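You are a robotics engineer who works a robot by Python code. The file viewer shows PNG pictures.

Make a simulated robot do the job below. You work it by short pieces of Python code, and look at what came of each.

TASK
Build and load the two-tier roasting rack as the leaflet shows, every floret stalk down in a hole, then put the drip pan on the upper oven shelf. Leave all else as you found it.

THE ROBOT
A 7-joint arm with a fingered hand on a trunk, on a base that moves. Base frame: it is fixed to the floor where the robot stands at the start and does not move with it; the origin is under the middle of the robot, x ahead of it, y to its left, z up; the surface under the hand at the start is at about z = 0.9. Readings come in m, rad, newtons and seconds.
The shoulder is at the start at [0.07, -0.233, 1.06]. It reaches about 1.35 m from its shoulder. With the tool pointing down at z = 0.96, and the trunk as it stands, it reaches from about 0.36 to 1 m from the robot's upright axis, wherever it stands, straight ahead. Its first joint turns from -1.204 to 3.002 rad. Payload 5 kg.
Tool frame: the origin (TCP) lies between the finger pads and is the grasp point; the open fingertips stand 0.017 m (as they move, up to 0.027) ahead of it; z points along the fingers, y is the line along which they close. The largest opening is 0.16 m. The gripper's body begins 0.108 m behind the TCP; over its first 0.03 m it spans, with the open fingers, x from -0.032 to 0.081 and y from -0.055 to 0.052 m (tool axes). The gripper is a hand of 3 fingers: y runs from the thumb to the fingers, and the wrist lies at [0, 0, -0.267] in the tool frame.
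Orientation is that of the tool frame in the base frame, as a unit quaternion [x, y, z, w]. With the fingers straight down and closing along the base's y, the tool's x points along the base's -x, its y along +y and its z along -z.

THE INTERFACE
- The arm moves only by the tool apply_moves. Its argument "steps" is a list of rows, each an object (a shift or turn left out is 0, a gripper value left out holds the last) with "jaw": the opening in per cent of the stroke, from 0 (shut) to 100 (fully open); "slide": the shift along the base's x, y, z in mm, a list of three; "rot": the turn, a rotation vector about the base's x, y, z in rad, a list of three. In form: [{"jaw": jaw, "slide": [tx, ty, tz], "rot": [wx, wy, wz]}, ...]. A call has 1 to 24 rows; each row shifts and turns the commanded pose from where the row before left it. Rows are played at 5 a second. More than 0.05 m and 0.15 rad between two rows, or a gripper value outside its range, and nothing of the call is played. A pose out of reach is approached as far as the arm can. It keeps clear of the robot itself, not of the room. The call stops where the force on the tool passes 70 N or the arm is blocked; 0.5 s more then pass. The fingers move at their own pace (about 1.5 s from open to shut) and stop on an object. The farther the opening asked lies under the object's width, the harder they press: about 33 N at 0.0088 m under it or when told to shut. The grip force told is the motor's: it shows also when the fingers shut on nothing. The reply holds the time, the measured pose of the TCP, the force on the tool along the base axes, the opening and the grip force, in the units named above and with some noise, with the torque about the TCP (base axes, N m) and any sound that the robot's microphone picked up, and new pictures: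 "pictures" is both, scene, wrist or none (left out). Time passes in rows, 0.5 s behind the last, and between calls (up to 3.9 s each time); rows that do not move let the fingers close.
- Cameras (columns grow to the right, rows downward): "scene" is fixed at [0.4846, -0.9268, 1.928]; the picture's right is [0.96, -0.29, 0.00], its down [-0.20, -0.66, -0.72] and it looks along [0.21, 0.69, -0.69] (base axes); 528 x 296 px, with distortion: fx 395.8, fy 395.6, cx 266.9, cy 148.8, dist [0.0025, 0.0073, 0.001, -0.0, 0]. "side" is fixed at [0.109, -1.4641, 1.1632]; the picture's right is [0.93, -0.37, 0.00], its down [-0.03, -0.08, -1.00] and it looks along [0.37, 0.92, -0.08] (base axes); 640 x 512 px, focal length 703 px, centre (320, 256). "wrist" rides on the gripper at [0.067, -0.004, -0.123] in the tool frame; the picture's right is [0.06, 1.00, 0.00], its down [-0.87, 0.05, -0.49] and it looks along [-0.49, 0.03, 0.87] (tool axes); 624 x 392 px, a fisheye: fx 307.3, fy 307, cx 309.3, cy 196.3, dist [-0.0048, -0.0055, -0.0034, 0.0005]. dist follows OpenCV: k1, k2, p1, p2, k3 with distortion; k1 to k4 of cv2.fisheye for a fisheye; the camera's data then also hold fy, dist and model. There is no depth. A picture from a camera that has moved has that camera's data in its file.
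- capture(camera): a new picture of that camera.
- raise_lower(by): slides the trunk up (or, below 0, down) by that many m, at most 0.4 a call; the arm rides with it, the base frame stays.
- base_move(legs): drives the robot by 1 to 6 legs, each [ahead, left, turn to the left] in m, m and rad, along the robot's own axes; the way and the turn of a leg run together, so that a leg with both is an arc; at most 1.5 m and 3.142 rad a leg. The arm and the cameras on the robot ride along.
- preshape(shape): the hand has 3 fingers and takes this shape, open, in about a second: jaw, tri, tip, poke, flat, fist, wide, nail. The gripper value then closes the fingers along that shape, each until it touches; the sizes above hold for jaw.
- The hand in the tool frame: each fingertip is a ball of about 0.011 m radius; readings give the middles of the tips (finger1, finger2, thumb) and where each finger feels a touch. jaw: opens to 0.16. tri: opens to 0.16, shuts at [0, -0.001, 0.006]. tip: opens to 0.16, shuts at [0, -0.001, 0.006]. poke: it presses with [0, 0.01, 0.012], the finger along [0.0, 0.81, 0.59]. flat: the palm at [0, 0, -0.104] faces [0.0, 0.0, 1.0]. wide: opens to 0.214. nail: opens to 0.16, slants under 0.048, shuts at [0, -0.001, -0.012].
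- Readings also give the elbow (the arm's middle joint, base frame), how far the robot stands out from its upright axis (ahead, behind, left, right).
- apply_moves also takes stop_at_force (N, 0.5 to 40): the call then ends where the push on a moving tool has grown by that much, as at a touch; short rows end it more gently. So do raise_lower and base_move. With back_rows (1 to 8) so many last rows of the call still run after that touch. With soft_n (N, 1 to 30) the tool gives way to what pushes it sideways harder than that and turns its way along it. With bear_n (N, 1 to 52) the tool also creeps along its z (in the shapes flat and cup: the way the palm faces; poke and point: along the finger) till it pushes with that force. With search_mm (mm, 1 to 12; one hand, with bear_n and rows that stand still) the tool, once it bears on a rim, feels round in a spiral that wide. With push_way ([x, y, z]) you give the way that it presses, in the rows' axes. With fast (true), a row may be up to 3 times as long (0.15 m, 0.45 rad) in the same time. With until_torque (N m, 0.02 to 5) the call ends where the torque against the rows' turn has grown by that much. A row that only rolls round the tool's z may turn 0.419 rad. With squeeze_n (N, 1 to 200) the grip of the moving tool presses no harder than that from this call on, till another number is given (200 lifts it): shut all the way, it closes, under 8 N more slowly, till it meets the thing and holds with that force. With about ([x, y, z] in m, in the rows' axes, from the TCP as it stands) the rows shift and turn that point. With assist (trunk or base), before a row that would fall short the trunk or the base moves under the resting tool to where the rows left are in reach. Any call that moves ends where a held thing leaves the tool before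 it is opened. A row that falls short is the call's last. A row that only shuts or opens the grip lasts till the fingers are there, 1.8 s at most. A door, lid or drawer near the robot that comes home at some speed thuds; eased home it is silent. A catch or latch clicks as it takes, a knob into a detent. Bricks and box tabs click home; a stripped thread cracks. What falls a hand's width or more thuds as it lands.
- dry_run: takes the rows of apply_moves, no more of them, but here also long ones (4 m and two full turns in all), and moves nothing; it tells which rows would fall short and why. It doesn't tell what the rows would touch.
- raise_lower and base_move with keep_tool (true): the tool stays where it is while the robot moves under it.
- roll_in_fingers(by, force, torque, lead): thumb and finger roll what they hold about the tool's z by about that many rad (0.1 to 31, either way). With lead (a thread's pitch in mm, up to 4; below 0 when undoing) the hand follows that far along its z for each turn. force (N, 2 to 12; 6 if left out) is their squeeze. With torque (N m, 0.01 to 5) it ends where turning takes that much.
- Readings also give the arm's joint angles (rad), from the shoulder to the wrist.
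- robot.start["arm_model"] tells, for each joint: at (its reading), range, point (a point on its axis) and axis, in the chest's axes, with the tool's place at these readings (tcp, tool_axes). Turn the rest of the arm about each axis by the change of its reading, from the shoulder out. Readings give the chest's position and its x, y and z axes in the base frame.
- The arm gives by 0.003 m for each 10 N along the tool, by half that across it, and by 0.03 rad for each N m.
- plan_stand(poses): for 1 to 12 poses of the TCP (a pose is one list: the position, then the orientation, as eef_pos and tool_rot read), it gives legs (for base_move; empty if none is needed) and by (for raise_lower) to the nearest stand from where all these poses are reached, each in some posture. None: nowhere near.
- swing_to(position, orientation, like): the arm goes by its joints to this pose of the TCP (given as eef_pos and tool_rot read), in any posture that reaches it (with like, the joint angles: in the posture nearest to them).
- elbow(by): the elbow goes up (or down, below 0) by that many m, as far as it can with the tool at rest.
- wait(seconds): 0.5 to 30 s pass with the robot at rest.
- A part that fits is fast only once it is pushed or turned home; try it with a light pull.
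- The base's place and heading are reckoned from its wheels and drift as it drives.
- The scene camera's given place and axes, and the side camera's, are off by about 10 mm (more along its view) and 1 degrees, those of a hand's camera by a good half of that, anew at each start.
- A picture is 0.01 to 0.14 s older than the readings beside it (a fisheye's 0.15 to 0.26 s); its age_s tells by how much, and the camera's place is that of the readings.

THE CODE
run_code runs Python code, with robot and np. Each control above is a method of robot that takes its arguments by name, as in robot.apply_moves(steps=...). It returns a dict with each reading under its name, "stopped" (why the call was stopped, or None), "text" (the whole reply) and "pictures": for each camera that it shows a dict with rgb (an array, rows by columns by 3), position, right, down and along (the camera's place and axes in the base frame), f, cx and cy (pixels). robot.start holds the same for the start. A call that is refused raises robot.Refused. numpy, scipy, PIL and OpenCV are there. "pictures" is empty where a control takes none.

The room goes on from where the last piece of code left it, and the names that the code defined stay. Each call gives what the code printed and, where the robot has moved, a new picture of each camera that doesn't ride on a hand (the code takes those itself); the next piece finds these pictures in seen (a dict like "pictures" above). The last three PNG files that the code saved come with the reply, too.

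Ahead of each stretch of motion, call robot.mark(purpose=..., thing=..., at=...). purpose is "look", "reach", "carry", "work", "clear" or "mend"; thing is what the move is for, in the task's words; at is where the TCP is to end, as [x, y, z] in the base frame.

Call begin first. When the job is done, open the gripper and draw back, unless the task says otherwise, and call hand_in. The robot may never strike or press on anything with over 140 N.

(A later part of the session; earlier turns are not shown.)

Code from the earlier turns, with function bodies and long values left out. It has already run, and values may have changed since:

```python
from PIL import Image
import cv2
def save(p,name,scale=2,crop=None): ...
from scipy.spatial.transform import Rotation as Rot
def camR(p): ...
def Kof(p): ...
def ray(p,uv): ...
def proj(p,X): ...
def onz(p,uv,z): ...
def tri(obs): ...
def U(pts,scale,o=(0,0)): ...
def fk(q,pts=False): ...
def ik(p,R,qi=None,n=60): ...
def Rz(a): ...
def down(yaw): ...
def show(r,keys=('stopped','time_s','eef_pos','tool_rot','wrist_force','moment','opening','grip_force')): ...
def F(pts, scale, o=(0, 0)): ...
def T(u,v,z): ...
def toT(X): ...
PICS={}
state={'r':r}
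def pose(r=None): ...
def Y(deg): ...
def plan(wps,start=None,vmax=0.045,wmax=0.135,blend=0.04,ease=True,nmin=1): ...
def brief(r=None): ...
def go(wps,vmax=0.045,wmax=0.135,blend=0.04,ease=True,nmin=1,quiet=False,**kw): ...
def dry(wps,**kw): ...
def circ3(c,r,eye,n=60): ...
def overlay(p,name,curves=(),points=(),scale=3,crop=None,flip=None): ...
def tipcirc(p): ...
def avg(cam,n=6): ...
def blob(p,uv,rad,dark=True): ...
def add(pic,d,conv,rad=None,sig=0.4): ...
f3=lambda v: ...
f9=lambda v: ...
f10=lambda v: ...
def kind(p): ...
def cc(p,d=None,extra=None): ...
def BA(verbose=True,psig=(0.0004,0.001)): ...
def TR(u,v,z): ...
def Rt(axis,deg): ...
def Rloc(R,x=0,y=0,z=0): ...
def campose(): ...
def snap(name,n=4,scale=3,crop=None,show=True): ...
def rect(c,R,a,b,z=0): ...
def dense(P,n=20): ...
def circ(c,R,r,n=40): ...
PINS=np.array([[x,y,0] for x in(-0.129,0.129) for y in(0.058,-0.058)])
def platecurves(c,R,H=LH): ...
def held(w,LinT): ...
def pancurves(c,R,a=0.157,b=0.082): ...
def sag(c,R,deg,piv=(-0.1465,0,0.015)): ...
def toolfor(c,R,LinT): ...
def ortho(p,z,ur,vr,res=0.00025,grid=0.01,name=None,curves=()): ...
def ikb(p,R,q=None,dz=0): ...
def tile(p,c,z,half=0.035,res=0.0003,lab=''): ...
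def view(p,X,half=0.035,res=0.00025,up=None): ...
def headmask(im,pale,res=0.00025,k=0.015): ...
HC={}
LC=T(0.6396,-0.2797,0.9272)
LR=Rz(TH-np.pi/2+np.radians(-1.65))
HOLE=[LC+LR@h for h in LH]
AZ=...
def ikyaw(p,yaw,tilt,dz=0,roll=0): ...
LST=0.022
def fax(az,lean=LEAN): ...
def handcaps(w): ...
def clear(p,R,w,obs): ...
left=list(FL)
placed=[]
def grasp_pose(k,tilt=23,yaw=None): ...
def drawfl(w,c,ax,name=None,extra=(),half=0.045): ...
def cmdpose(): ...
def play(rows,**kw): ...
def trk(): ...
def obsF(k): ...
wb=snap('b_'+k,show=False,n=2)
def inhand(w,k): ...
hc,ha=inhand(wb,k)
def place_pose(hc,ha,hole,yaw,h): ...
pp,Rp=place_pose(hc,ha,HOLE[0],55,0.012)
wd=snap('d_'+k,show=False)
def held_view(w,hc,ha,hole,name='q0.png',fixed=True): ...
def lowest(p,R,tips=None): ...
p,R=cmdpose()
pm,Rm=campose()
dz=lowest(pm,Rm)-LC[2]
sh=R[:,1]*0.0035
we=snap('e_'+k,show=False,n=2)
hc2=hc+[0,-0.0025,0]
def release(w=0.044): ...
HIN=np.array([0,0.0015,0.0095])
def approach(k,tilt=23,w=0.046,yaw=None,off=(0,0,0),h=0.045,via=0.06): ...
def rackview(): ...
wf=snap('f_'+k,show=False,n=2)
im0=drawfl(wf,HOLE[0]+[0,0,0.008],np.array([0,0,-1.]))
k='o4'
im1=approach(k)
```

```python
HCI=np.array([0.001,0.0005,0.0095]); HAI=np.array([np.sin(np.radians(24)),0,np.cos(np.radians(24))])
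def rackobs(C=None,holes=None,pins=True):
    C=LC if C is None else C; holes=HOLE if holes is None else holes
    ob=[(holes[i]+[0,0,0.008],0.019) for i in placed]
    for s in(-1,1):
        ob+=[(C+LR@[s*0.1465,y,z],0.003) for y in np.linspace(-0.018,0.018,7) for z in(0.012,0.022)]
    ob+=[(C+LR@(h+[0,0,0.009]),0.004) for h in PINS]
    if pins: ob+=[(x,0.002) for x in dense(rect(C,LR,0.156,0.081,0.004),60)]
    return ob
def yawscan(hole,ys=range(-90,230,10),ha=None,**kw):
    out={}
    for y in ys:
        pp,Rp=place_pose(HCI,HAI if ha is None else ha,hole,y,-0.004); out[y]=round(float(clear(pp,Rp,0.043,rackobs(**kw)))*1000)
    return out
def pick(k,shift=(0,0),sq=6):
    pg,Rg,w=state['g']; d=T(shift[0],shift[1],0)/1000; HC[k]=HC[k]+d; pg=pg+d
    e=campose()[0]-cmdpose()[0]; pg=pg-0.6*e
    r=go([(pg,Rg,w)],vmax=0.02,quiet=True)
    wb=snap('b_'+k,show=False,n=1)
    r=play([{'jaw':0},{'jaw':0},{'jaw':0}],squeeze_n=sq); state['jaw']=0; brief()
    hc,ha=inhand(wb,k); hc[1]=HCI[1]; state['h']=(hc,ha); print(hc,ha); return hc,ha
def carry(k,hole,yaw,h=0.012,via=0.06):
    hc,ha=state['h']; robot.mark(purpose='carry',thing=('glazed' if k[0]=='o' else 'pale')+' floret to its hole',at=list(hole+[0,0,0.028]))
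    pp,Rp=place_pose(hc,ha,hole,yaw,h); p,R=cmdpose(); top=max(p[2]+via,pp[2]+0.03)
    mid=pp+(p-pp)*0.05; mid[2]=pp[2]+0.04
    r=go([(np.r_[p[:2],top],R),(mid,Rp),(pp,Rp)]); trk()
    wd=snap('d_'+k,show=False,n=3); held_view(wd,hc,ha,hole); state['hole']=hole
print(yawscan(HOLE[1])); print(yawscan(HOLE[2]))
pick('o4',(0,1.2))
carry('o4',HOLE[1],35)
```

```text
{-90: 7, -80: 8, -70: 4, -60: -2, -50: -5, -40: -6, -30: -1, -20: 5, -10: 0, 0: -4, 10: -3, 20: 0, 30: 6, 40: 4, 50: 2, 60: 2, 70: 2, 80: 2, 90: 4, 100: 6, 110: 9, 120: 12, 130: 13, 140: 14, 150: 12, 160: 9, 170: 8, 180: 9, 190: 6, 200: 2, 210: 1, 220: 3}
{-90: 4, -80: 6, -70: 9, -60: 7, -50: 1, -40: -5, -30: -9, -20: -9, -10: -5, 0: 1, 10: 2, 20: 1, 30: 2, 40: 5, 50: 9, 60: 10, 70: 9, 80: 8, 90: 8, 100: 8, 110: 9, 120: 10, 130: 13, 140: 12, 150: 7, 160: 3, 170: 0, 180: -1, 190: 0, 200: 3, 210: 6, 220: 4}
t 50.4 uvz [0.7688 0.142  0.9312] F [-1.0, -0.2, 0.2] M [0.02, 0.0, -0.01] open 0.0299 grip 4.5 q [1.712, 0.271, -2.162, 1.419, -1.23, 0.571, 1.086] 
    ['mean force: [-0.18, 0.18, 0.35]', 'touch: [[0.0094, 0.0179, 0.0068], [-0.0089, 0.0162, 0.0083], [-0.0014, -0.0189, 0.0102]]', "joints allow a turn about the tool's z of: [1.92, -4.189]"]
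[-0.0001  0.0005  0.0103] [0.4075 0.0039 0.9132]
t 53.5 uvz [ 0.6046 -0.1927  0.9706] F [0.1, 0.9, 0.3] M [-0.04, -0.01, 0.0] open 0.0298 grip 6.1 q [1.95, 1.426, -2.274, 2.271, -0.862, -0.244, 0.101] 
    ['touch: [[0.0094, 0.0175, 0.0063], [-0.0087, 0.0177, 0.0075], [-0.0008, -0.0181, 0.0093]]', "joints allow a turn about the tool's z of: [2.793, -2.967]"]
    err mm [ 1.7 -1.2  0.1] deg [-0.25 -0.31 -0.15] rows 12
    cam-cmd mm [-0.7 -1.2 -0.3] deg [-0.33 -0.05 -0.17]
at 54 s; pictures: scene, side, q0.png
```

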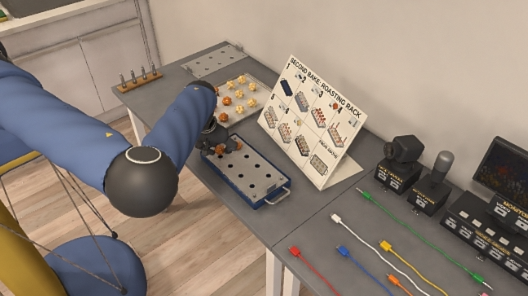

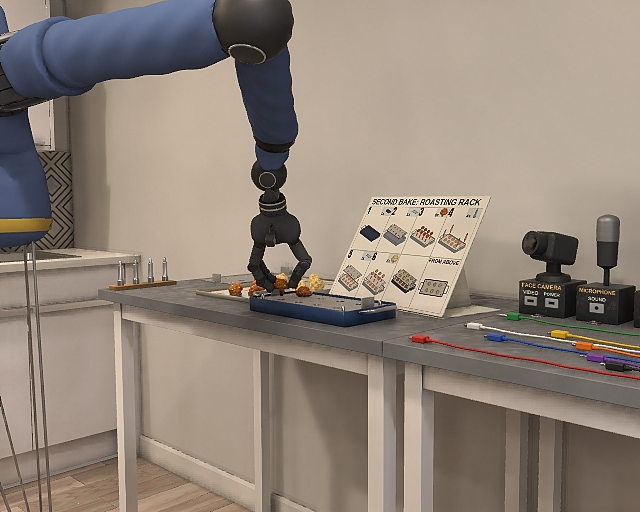

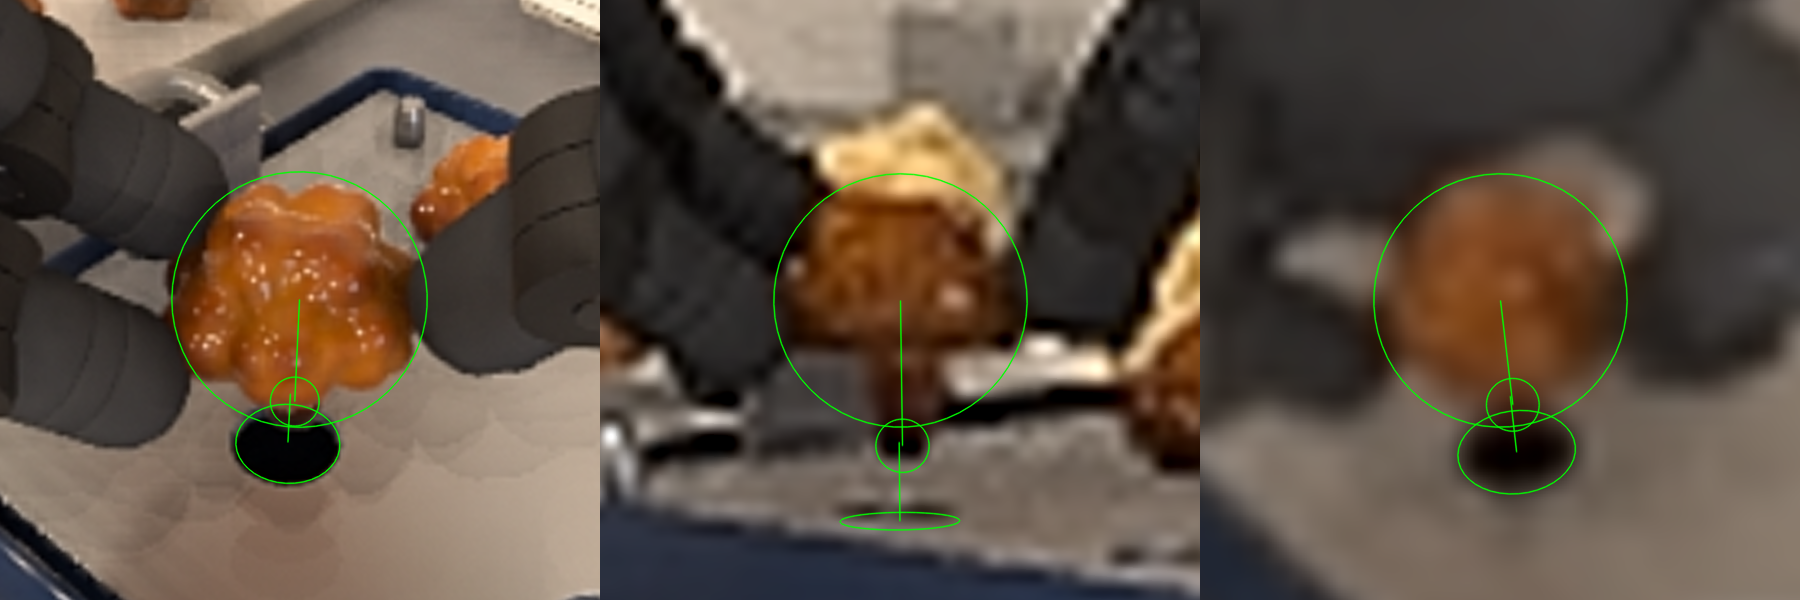

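```python
def insert(k,idx,shift=(0,0),base=None,extra=0.0):
    # shift: mm along the tool's (x horizontal, y)
    hole=state['hole']; p,R=cmdpose(); pm,Rm=campose(); dz=lowest(pm,Rm)-hole[2]-0.004+extra
    xh=R[:,0]*[1,1,0]; xh/=np.linalg.norm(xh); sh=(xh*shift[0]+R[:,1]*[1,1,0]*shift[1])/1000
    r=go([(p+sh+[0,0,-0.005],R),(p+sh+[0,0,-dz],R)],vmax=0.005,ease=False,blend=0.003,stop_at_force=3,quiet=True); brief()
    gone=p[2]-pose()[0][2]; print('went',round(gone*1000,1),'of',round(dz*1000,1))
    if gone<dz-0.0045:
        we=snap('e_'+k,show=False,n=2); held_view(we,*state['h'],hole); print('SHORT, not released'); return None
    release(state.get('wrel',0.044)); left.remove(k); placed.append(idx)
    wf=snap('f_'+k,show=False,n=2); return drawfl(wf,hole+[0,0,0.008],np.array([0,0,-1.]))
im0=insert('o4',1,(0,1))
def gscan(ks,w=0.046,tilt=23):
    for k in ks:
        y0=(AZ[k]-180+92)%360-92
        print(k,y0,[(d,round(clear(*grasp_pose(k,tilt,y0+d)[:2],w,obsF(k))*1000,1)) for d in(-20,-10,0,10,20)],'rev',[(d,round(clear(*grasp_pose(k,-tilt,y0+180+d)[:2],w,obsF(k))*1000,1)) for d in(-15,0,15)])
gscan([k for k in left if k[0]=='o'])
if im0 is not None: Image.fromarray(im0).save('q0.png')
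```

```text
t 54.7 uvz [ 0.6029 -0.1917  0.9554] F [0.4, 0.1, -1.0] M [0.0, -0.03, 0.0] open 0.0298 grip 5.4 q [1.89, 1.428, -2.236, 2.265, -0.845, -0.26, 0.086] 
    ['touch: [[0.0097, 0.0184, 0.0066], [-0.0093, 0.0171, 0.008], [-0.0007, -0.0176, 0.0085]]', "joints allow a turn about the tool's z of: [2.793, -2.967]"]
went 15.1 of 16.0
o2 180 [(-20, np.float64(2.9)), (-10, np.float64(0.6)), (0, np.float64(-0.9)), (10, np.float64(-3.0)), (20, np.float64(-9.4))] rev [(-15, np.float64(10.2)), (0, np.float64(4.8)), (15, np.float64(1.4))]
o3 68 [(-20, np.float64(-3.5)), (-10, np.float64(-1.1)), (0, np.float64(-2.3)), (10, np.float64(-1.9)), (20, np.float64(0.2))] rev [(-15, np.float64(-15.3)), (0, np.float64(-12.1)), (15, np.float64(-3.6))]
o5 68 [(-20, np.float64(2.8)), (-10, np.float64(-0.8)), (0, np.float64(-1.9)), (10, np.float64(-1.5)), (20, np.float64(0.6))] rev [(-15, np.float64(-15.0)), (0, np.float64(-11.6)), (15, np.float64(-3.2))]
o6 213 [(-20, np.float64(-0.8)), (-10, np.float64(-1.1)), (0, np.float64(-5.0)), (10, np.float64(-10.4)), (20, np.float64(-6.2))] rev [(-15, np.float64(3.9)), (0, np.float64(-3.0)), (15, np.float64(-13.5))]
o7 110 [(-20, np.float64(11.9)), (-10, np.float64(17.1)), (0, np.float64(18.3)), (10, np.float64(13.6)), (20, np.float64(9.6))] rev [(-15, np.float64(5.2)), (0, np.float64(5.5)), (15, np.float64(0.8))]
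o8 230 [(-20, np.float64(-5.4)), (-10, np.float64(-3.0)), (0, np.float64(1.5)), (10, np.float64(-1.7)), (20, np.float64(-2.2))] rev [(-15, np.float64(-4.9)), (0, np.float64(-14.5)), (15, np.float64(-13.5))]
at 56 s; pictures: scene, side, q0.png
```

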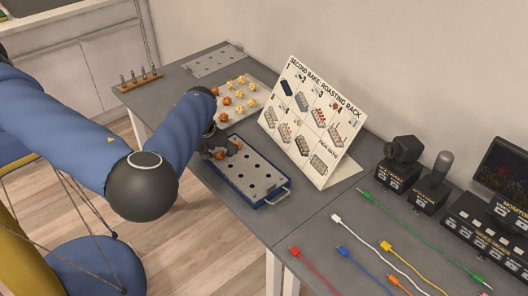

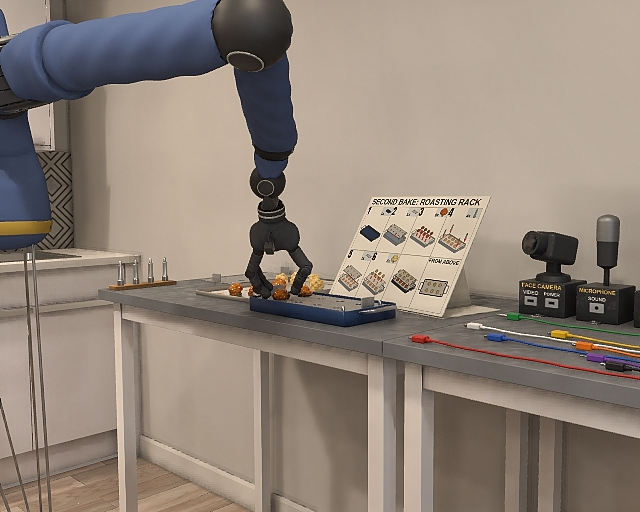

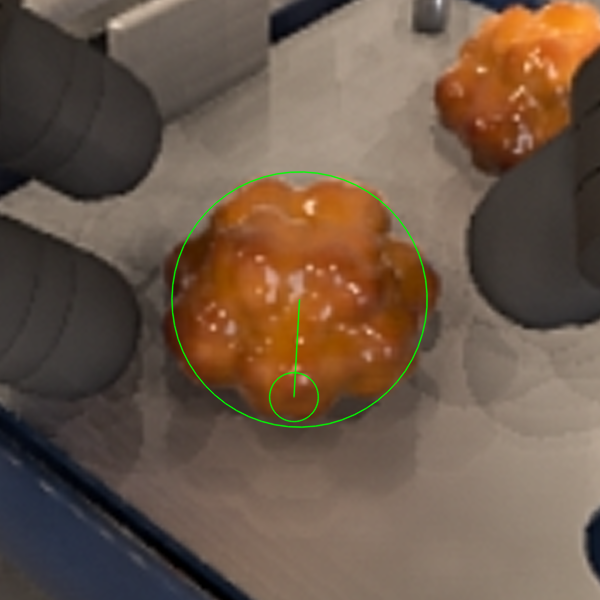

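```python
k='o7'; AZ[k]=-72; im1=approach(k)
Image.fromarray(np.hstack([im1,rackview()])).save('q0.png'); save(PICS['a_'+k]['rgb'][::-1,::-1],'w.png',3)
```

```text
t 59.6 uvz [0.8314 0.1536 0.9773] F [-0.7, -0.4, 0.1] M [-0.01, 0.04, -0.02] open 0.0456 grip 0.1 q [1.838, 0.108, -2.217, 1.58, -1.318, 0.077, -0.49] 
    ["joints allow a turn about the tool's z of: [3.491, -2.618]"]
    err mm [0.9 0.7 0.9] deg [0.06 0.13 0.39] rows 15
    cam-cmd mm [-1.  -0.8 -0.1] deg [0.04 0.1  0.3 ]
clear 19.4
at 60 s; pictures: scene, side, q0.png, w.png
```

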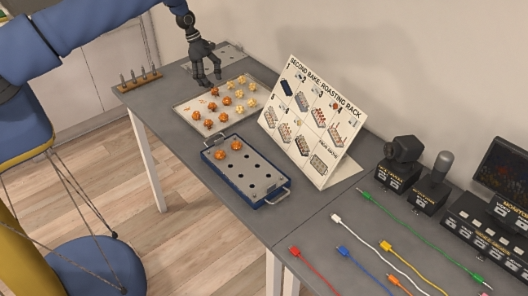

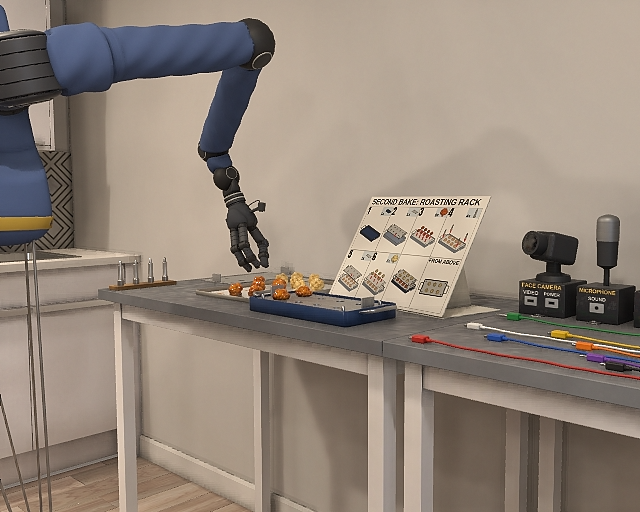

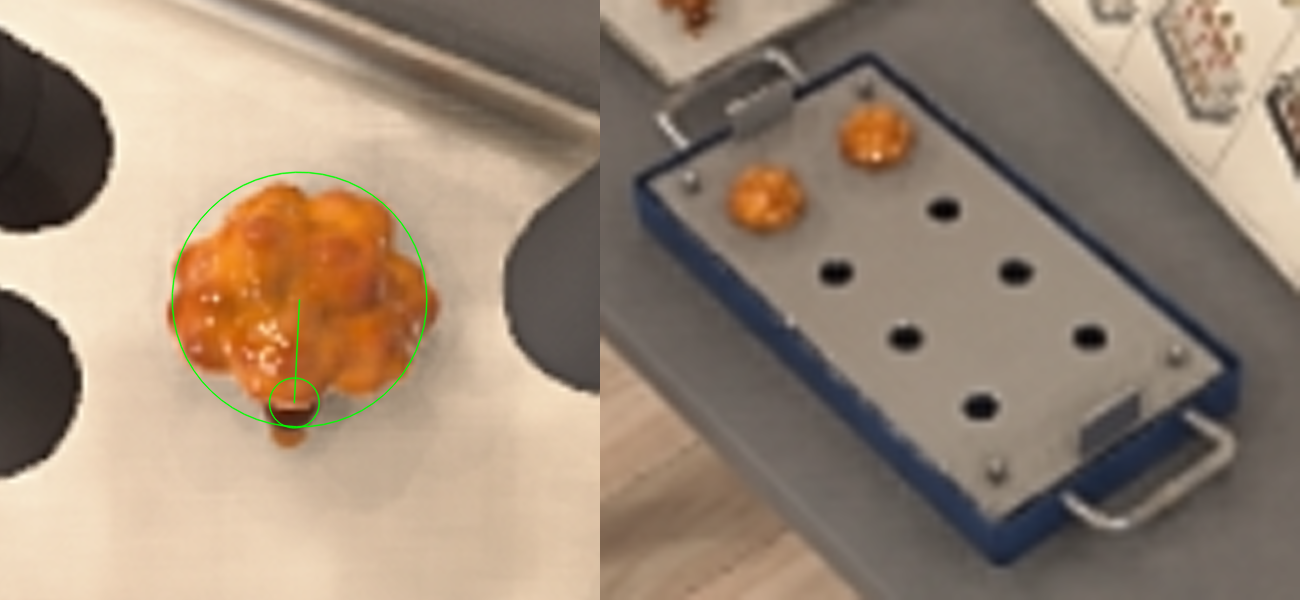

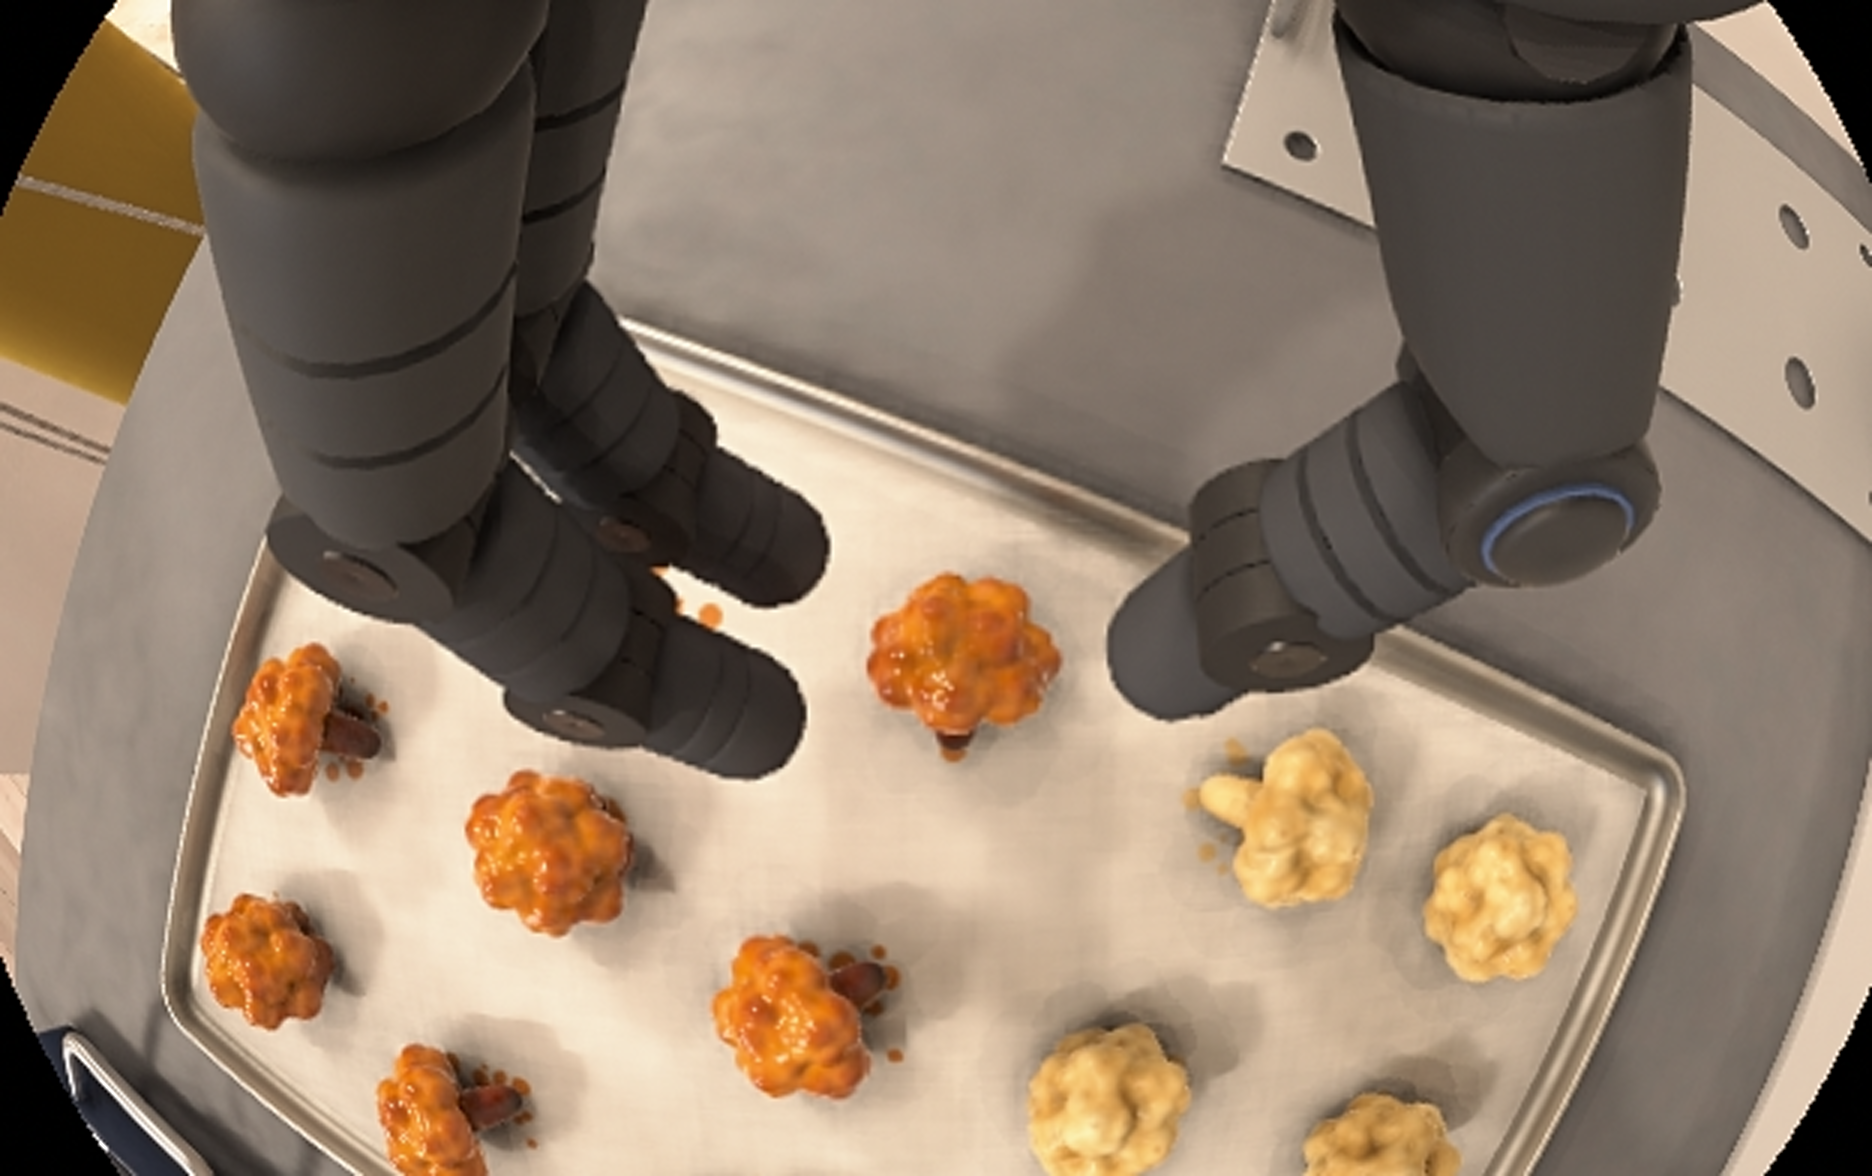

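```python
for j in left:
    if j[0]=='o': HC[j][2]=0.9212
def pick(k,shift=(0,0),sq=6,off=(0,0,0)):
    pg,Rg,w=state['g']; HC[k]=HC[k]+T(shift[0],shift[1],0)/1000; pg=HC[k]-Rg@(HIN-np.array(off))
    e=campose()[0]-cmdpose()[0]; pg=pg-0.5*e
    r=go([(pg,Rg,w)],vmax=0.02,quiet=True)
    wb=snap('b_'+k,show=False,n=1)
    r=play([{'jaw':0},{'jaw':0},{'jaw':0}],squeeze_n=sq); state['jaw']=0; brief()
    hc,ha=inhand(wb,k); hc[1]=HCI[1]; state['h']=(hc,ha); print(hc,ha); return hc,ha
wa=cc(PICS['a_o7'])
for j,px in(('o8',(872,980)),('o6',(510,1101)),('o2',(368,742))):
    t=onz(wa,F(px,3),0.9075)[0]; d=toT(t-HC[j]); print(j,d,np.degrees(np.arctan2(d[1],d[0])))
print(yawscan(HOLE[2],range(40,160,10)))
pick('o7'); carry('o7',HOLE[2],100)
```

```text
o8 [ 0.0123  0.0123 -0.0137] 44.91637503700068
o6 [ 0.0132  0.0095 -0.0137] 35.7977608818821
o2 [ 0.0152  0.0003 -0.0137] 1.1564795584288934
{40: 5, 50: 9, 60: 10, 70: 9, 80: 8, 90: 8, 100: 8, 110: 9, 120: 10, 130: 13, 140: 12, 150: 7}
t 62.4 uvz [0.8305 0.1512 0.9308] F [0.3, 0.1, 0.8] M [0.03, -0.02, 0.02] open 0.0296 grip 6.1 q [1.775, 0.094, -2.246, 1.545, -1.279, 0.031, -0.487] 
    ['mean force: [0.22, 0.2, 0.08]', 'touch: [[0.0101, 0.0192, 0.0071], [-0.0088, 0.0201, 0.0094], [-0.0008, -0.0181, 0.0105]]', "joints allow a turn about the tool's z of: [3.491, -2.618]"]
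[-0.0001  0.0005  0.01  ] [0.4094 0.0052 0.9123]
t 66.3 uvz [ 0.6787 -0.2573  0.9714] F [0.2, -0.5, -1.1] M [-0.04, -0.01, 0.0] open 0.0299 grip 5.5 q [1.829, 1.213, -2.147, 1.763, -1.065, 0.408, -1.192] 
    ['touch: [[0.0106, 0.0188, 0.0074], [-0.009, 0.0189, 0.0084], [-0.0004, -0.0182, 0.0095]]', "joints allow a turn about the tool's z of: [4.189, -1.745]"]
    err mm [ 1.1 -2.5  1.1] deg [-0.01 -0.34  0.28] rows 14
    cam-cmd mm [1.  0.1 2. ] deg [-0.1  -0.35  0.2 ]
at 66 s; pictures: scene, side, q0.png
```

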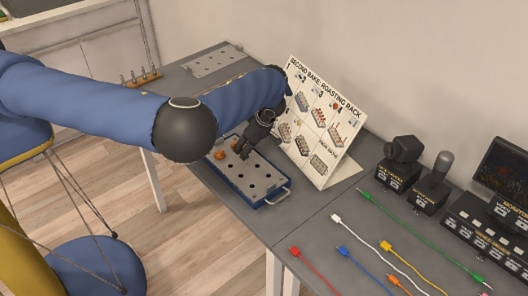

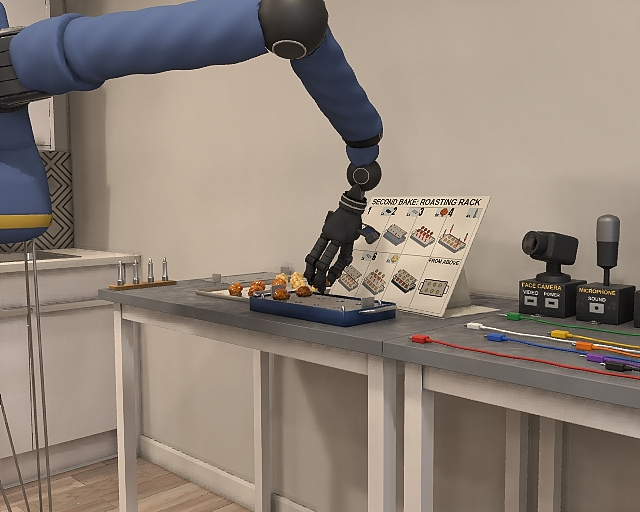

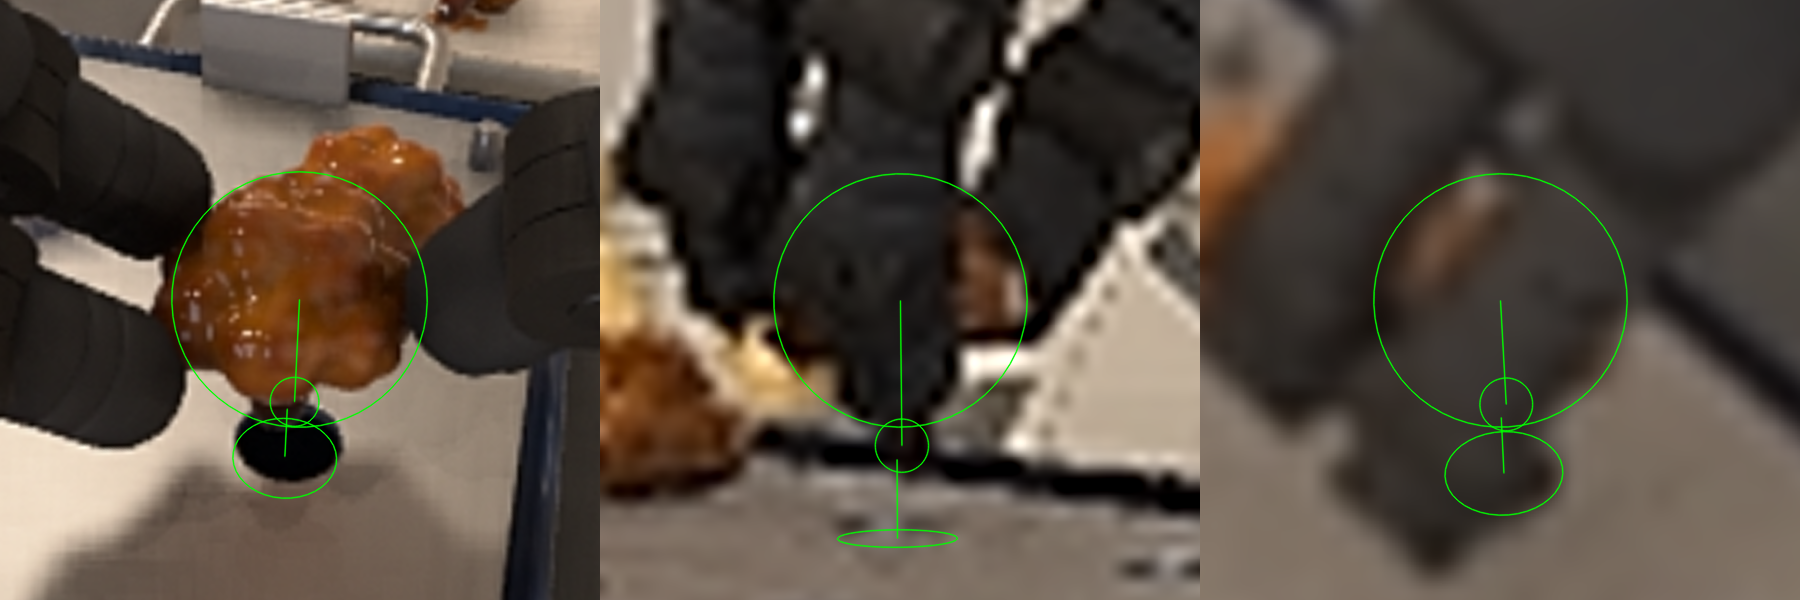

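```python
im0=insert('o7',2,(0,-2))
if im0 is not None:
    AZ['o8']=45; AZ['o6']=35; AZ['o2']=1
    gscan([k for k in left if k[0]=='o'],0.044)
    for y in (215,225): print(ikyaw(HC['o8'],y,23),ikyaw(HC['o8']+[0,0,0.08],y,23))
    Image.fromarray(im0).save('q0.png')
```

```text
t 67.6 uvz [ 0.6821 -0.2552  0.9552] F [0.0, 1.1, 1.8] M [-0.06, 0.03, -0.03] open 0.0299 grip 5.2 q [1.798, 1.203, -2.149, 1.747, -1.04, 0.401, -1.197] 
    ['touch: [[0.0145, 0.0215, 0.011], [-0.0086, 0.019, 0.0099], [-0.0011, -0.0178, 0.0107]]', "joints allow a turn about the tool's z of: [4.189, -1.745]"]
went 15.1 of 18.0
o2 181 [(-20, np.float64(4.1)), (-10, np.float64(1.3)), (0, np.float64(0.3)), (10, np.float64(-2.8)), (20, np.float64(-8.7))] rev [(-15, np.float64(10.6)), (0, np.float64(5.7)), (15, np.float64(2.5))]
o3 68 [(-20, np.float64(-3.7)), (-10, np.float64(-0.6)), (0, np.float64(-1.7)), (10, np.float64(-0.9)), (20, np.float64(1.2))] rev [(-15, np.float64(-14.8)), (0, np.float64(-11.4)), (15, np.float64(-3.0))]
o5 68 [(-20, np.float64(2.9)), (-10, np.float64(-0.5)), (0, np.float64(-1.5)), (10, np.float64(-0.6)), (20, np.float64(1.5))] rev [(-15, np.float64(-14.6)), (0, np.float64(-11.0)), (15, np.float64(-2.9))]
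o6 215 [(-20, np.float64(-0.1)), (-10, np.float64(-0.5)), (0, np.float64(-5.5)), (10, np.float64(-10.6)), (20, np.float64(-6.8))] rev [(-15, np.float64(5.0)), (0, np.float64(-4.8)), (15, np.float64(-14.0))]
o8 225 [(-20, np.float64(-4.4)), (-10, np.float64(-4.4)), (0, np.float64(-0.3)), (10, np.float64(0.3)), (20, np.float64(-1.5))] rev [(-15, np.float64(-0.8)), (0, np.float64(-11.6)), (15, np.float64(-14.4))]
(array([ 1.6268,  0.729 , -2.0237,  1.8475, -0.797 , -0.2476, -2.7197]), np.float64(2.320596635825793e-16), np.float64(0.28230803280948047)) (array([ 1.7321,  0.749 , -1.9925,  1.9027, -0.8896, -0.1832, -2.6554]), np.float64(2.7603500243385368e-16), np.float64(0.3465228734062835))
(array([ 1.6708,  0.7256, -2.0937,  1.8254, -0.7249, -0.1453, -2.8951]), np.float64(3.2550277765174973e-16), np.float64(0.10682448968219527)) (array([ 1.7635,  0.7531, -2.0436,  1.8794, -0.8261, -0.0896, -2.8423]), np.float64(3.6807382039068887e-16), np.float64(0.15970672727408397))
at 69 s; pictures: scene, side, q0.png
```

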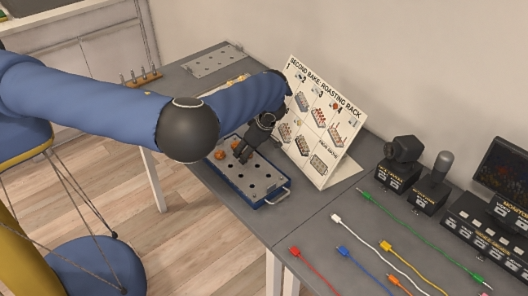

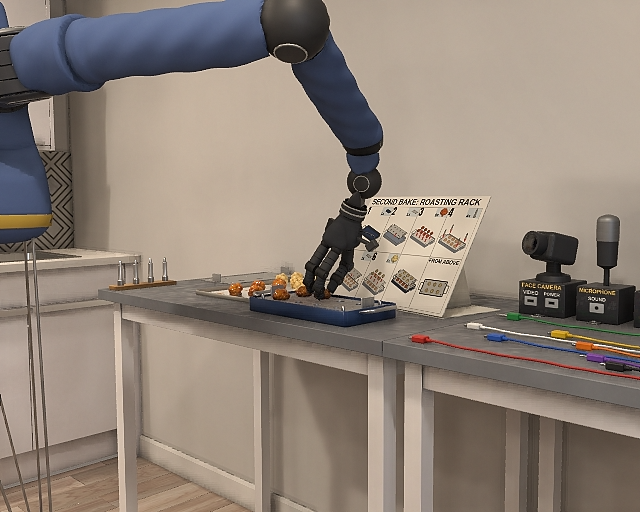

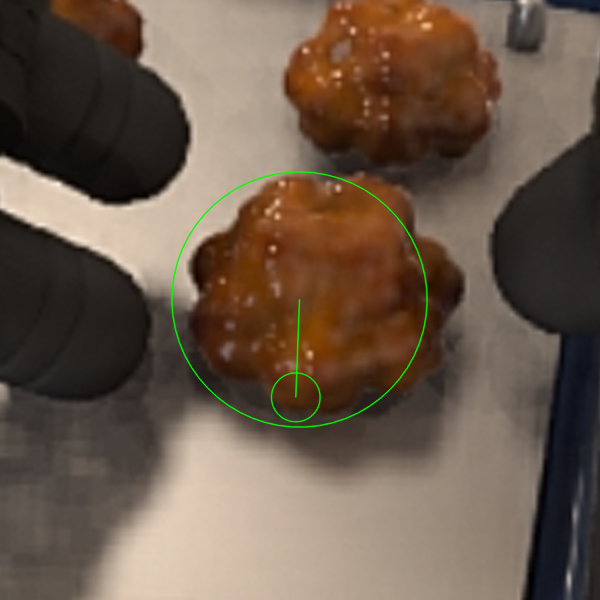

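```python
k='o2'; im1=approach(k,yaw=174,w=0.044)
Image.fromarray(np.hstack([im1,rackview()])).save('q0.png'); save(PICS['a_'+k]['rgb'][::-1,::-1],'w.png',3)
```

```text
t 72.9 uvz [0.6738 0.0689 0.9765] F [-0.6, 0.4, -0.1] M [-0.03, 0.0, 0.0] open 0.0435 grip 0.1 q [1.805, 0.576, -2.147, 2.25, -1.147, -0.515, -1.438] 
    ["joints allow a turn about the tool's z of: [4.363, -1.571]"]
    err mm [-0.8 -0.1  1.6] deg [0.22 0.28 0.07] rows 15
    cam-cmd mm [0.3 0.4 1.1] deg [0.41 0.17 0.17]
clear 0.7
at 73 s; pictures: scene, side, q0.png, w.png
```

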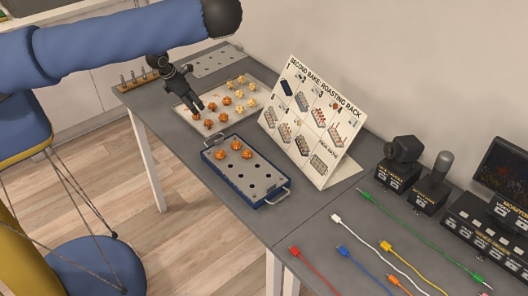

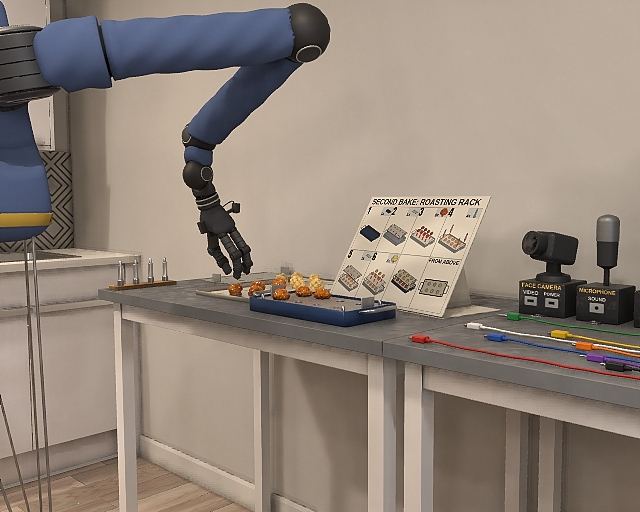

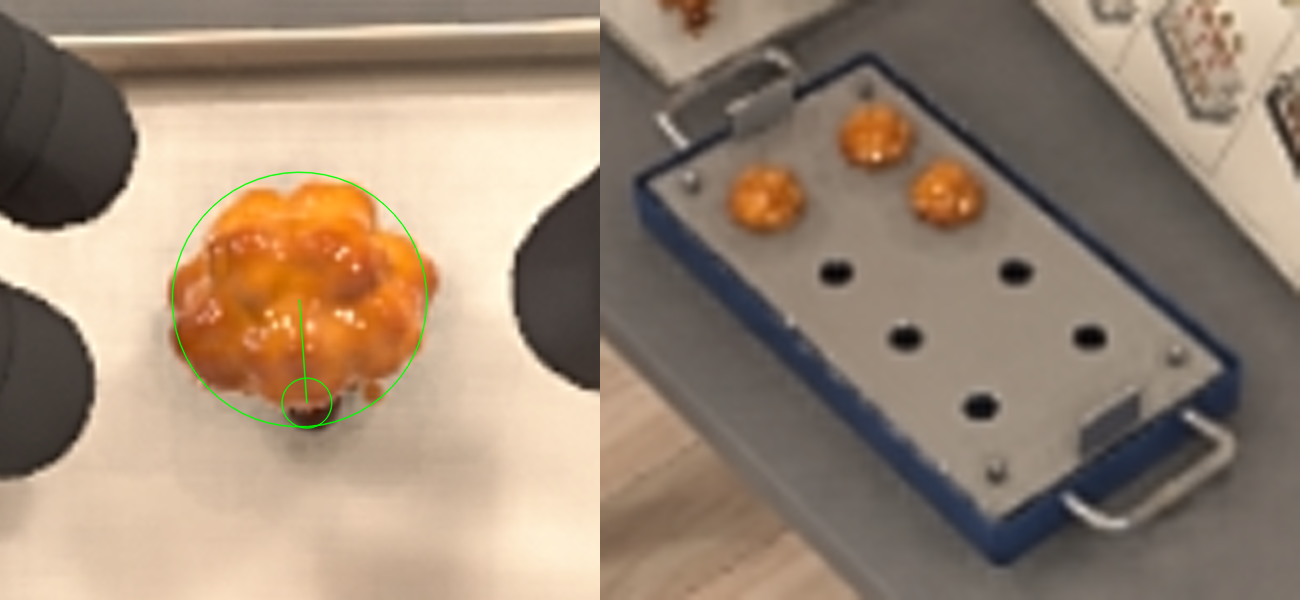

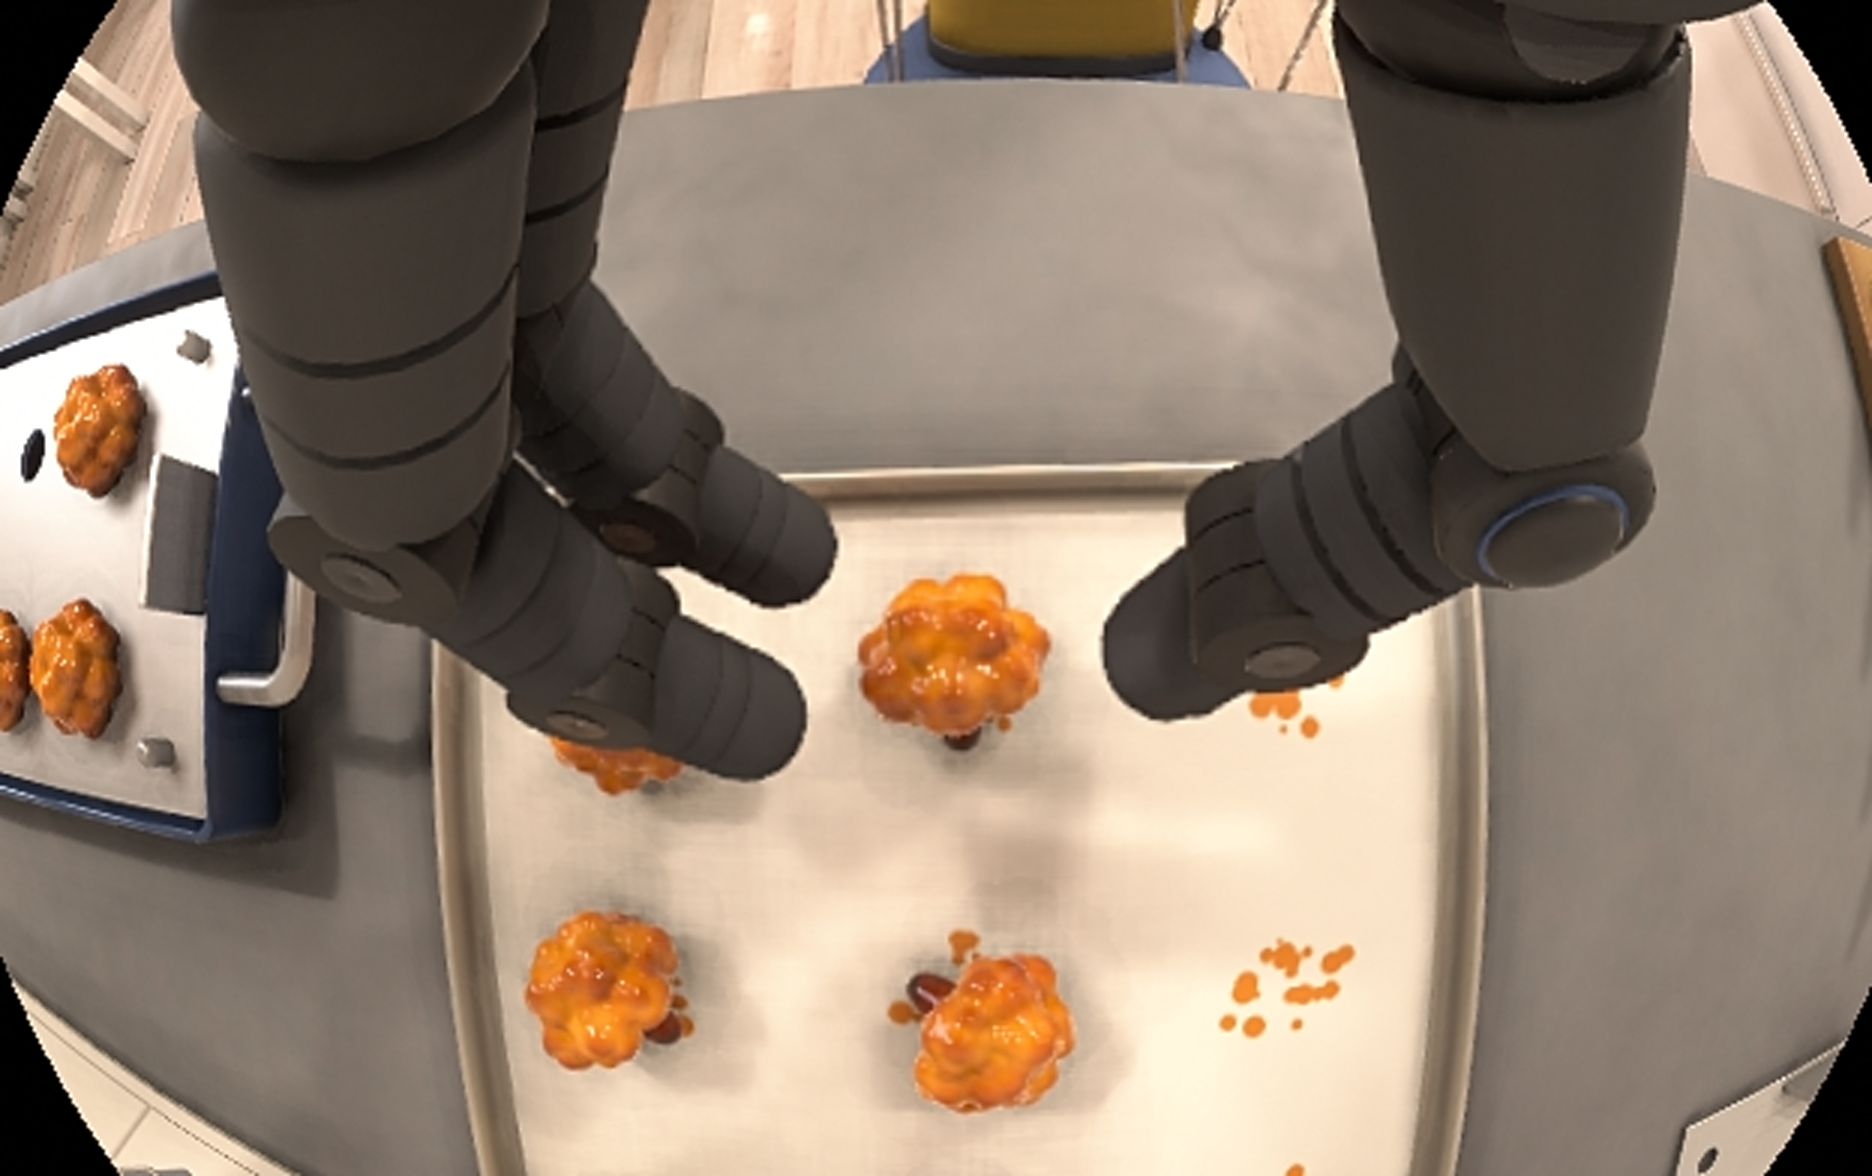

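```python
print(yawscan(HOLE[3],range(30,190,10)))
pick('o2'); carry('o2',HOLE[3],125,via=0.07)
```

```text
{30: 2, 40: 4, 50: 2, 60: 2, 70: 2, 80: 2, 90: 4, 100: 6, 110: 9, 120: 12, 130: 13, 140: 12, 150: 7, 160: 3, 170: 0, 180: -1}
t 75.7 uvz [0.6742 0.0673 0.9292] F [0.7, 0.4, -0.6] M [0.0, -0.02, 0.0] open 0.032 grip 4.7 q [1.735, 0.567, -2.178, 2.208, -1.098, -0.585, -1.48] 
    ['mean force: [-0.16, -0.13, 0.3]', 'touch: [[0.0092, 0.0185, 0.0053], [-0.0102, 0.0157, 0.0068], [-0.0009, -0.018, 0.0055]]', "joints allow a turn about the tool's z of: [4.538, -1.571]"]
[0.0014 0.0005 0.0089] [ 0.4048 -0.0817  0.9107]
t 79.4 uvz [ 0.6076 -0.2506  0.9692] F [-0.6, 0.2, 0.0] M [0.0, 0.02, 0.0] open 0.0318 grip 5.7 q [1.836, 1.145, -2.187, 1.805, -1.258, 0.429, -1.576] 
    ['touch: [[0.0099, 0.0191, 0.0051], [-0.0104, 0.0157, 0.0077], [-0.0012, -0.0187, 0.0052]]', "joints allow a turn about the tool's z of: [4.538, -1.396]"]
    err mm [ 0.8 -0.7 -0.6] deg [ 0.44 -0.33 -0.01] rows 13
    cam-cmd mm [-0.8  0.9  0.1] deg [ 0.14 -0.32  0.05]
at 79 s; pictures: scene, side, q0.png
```

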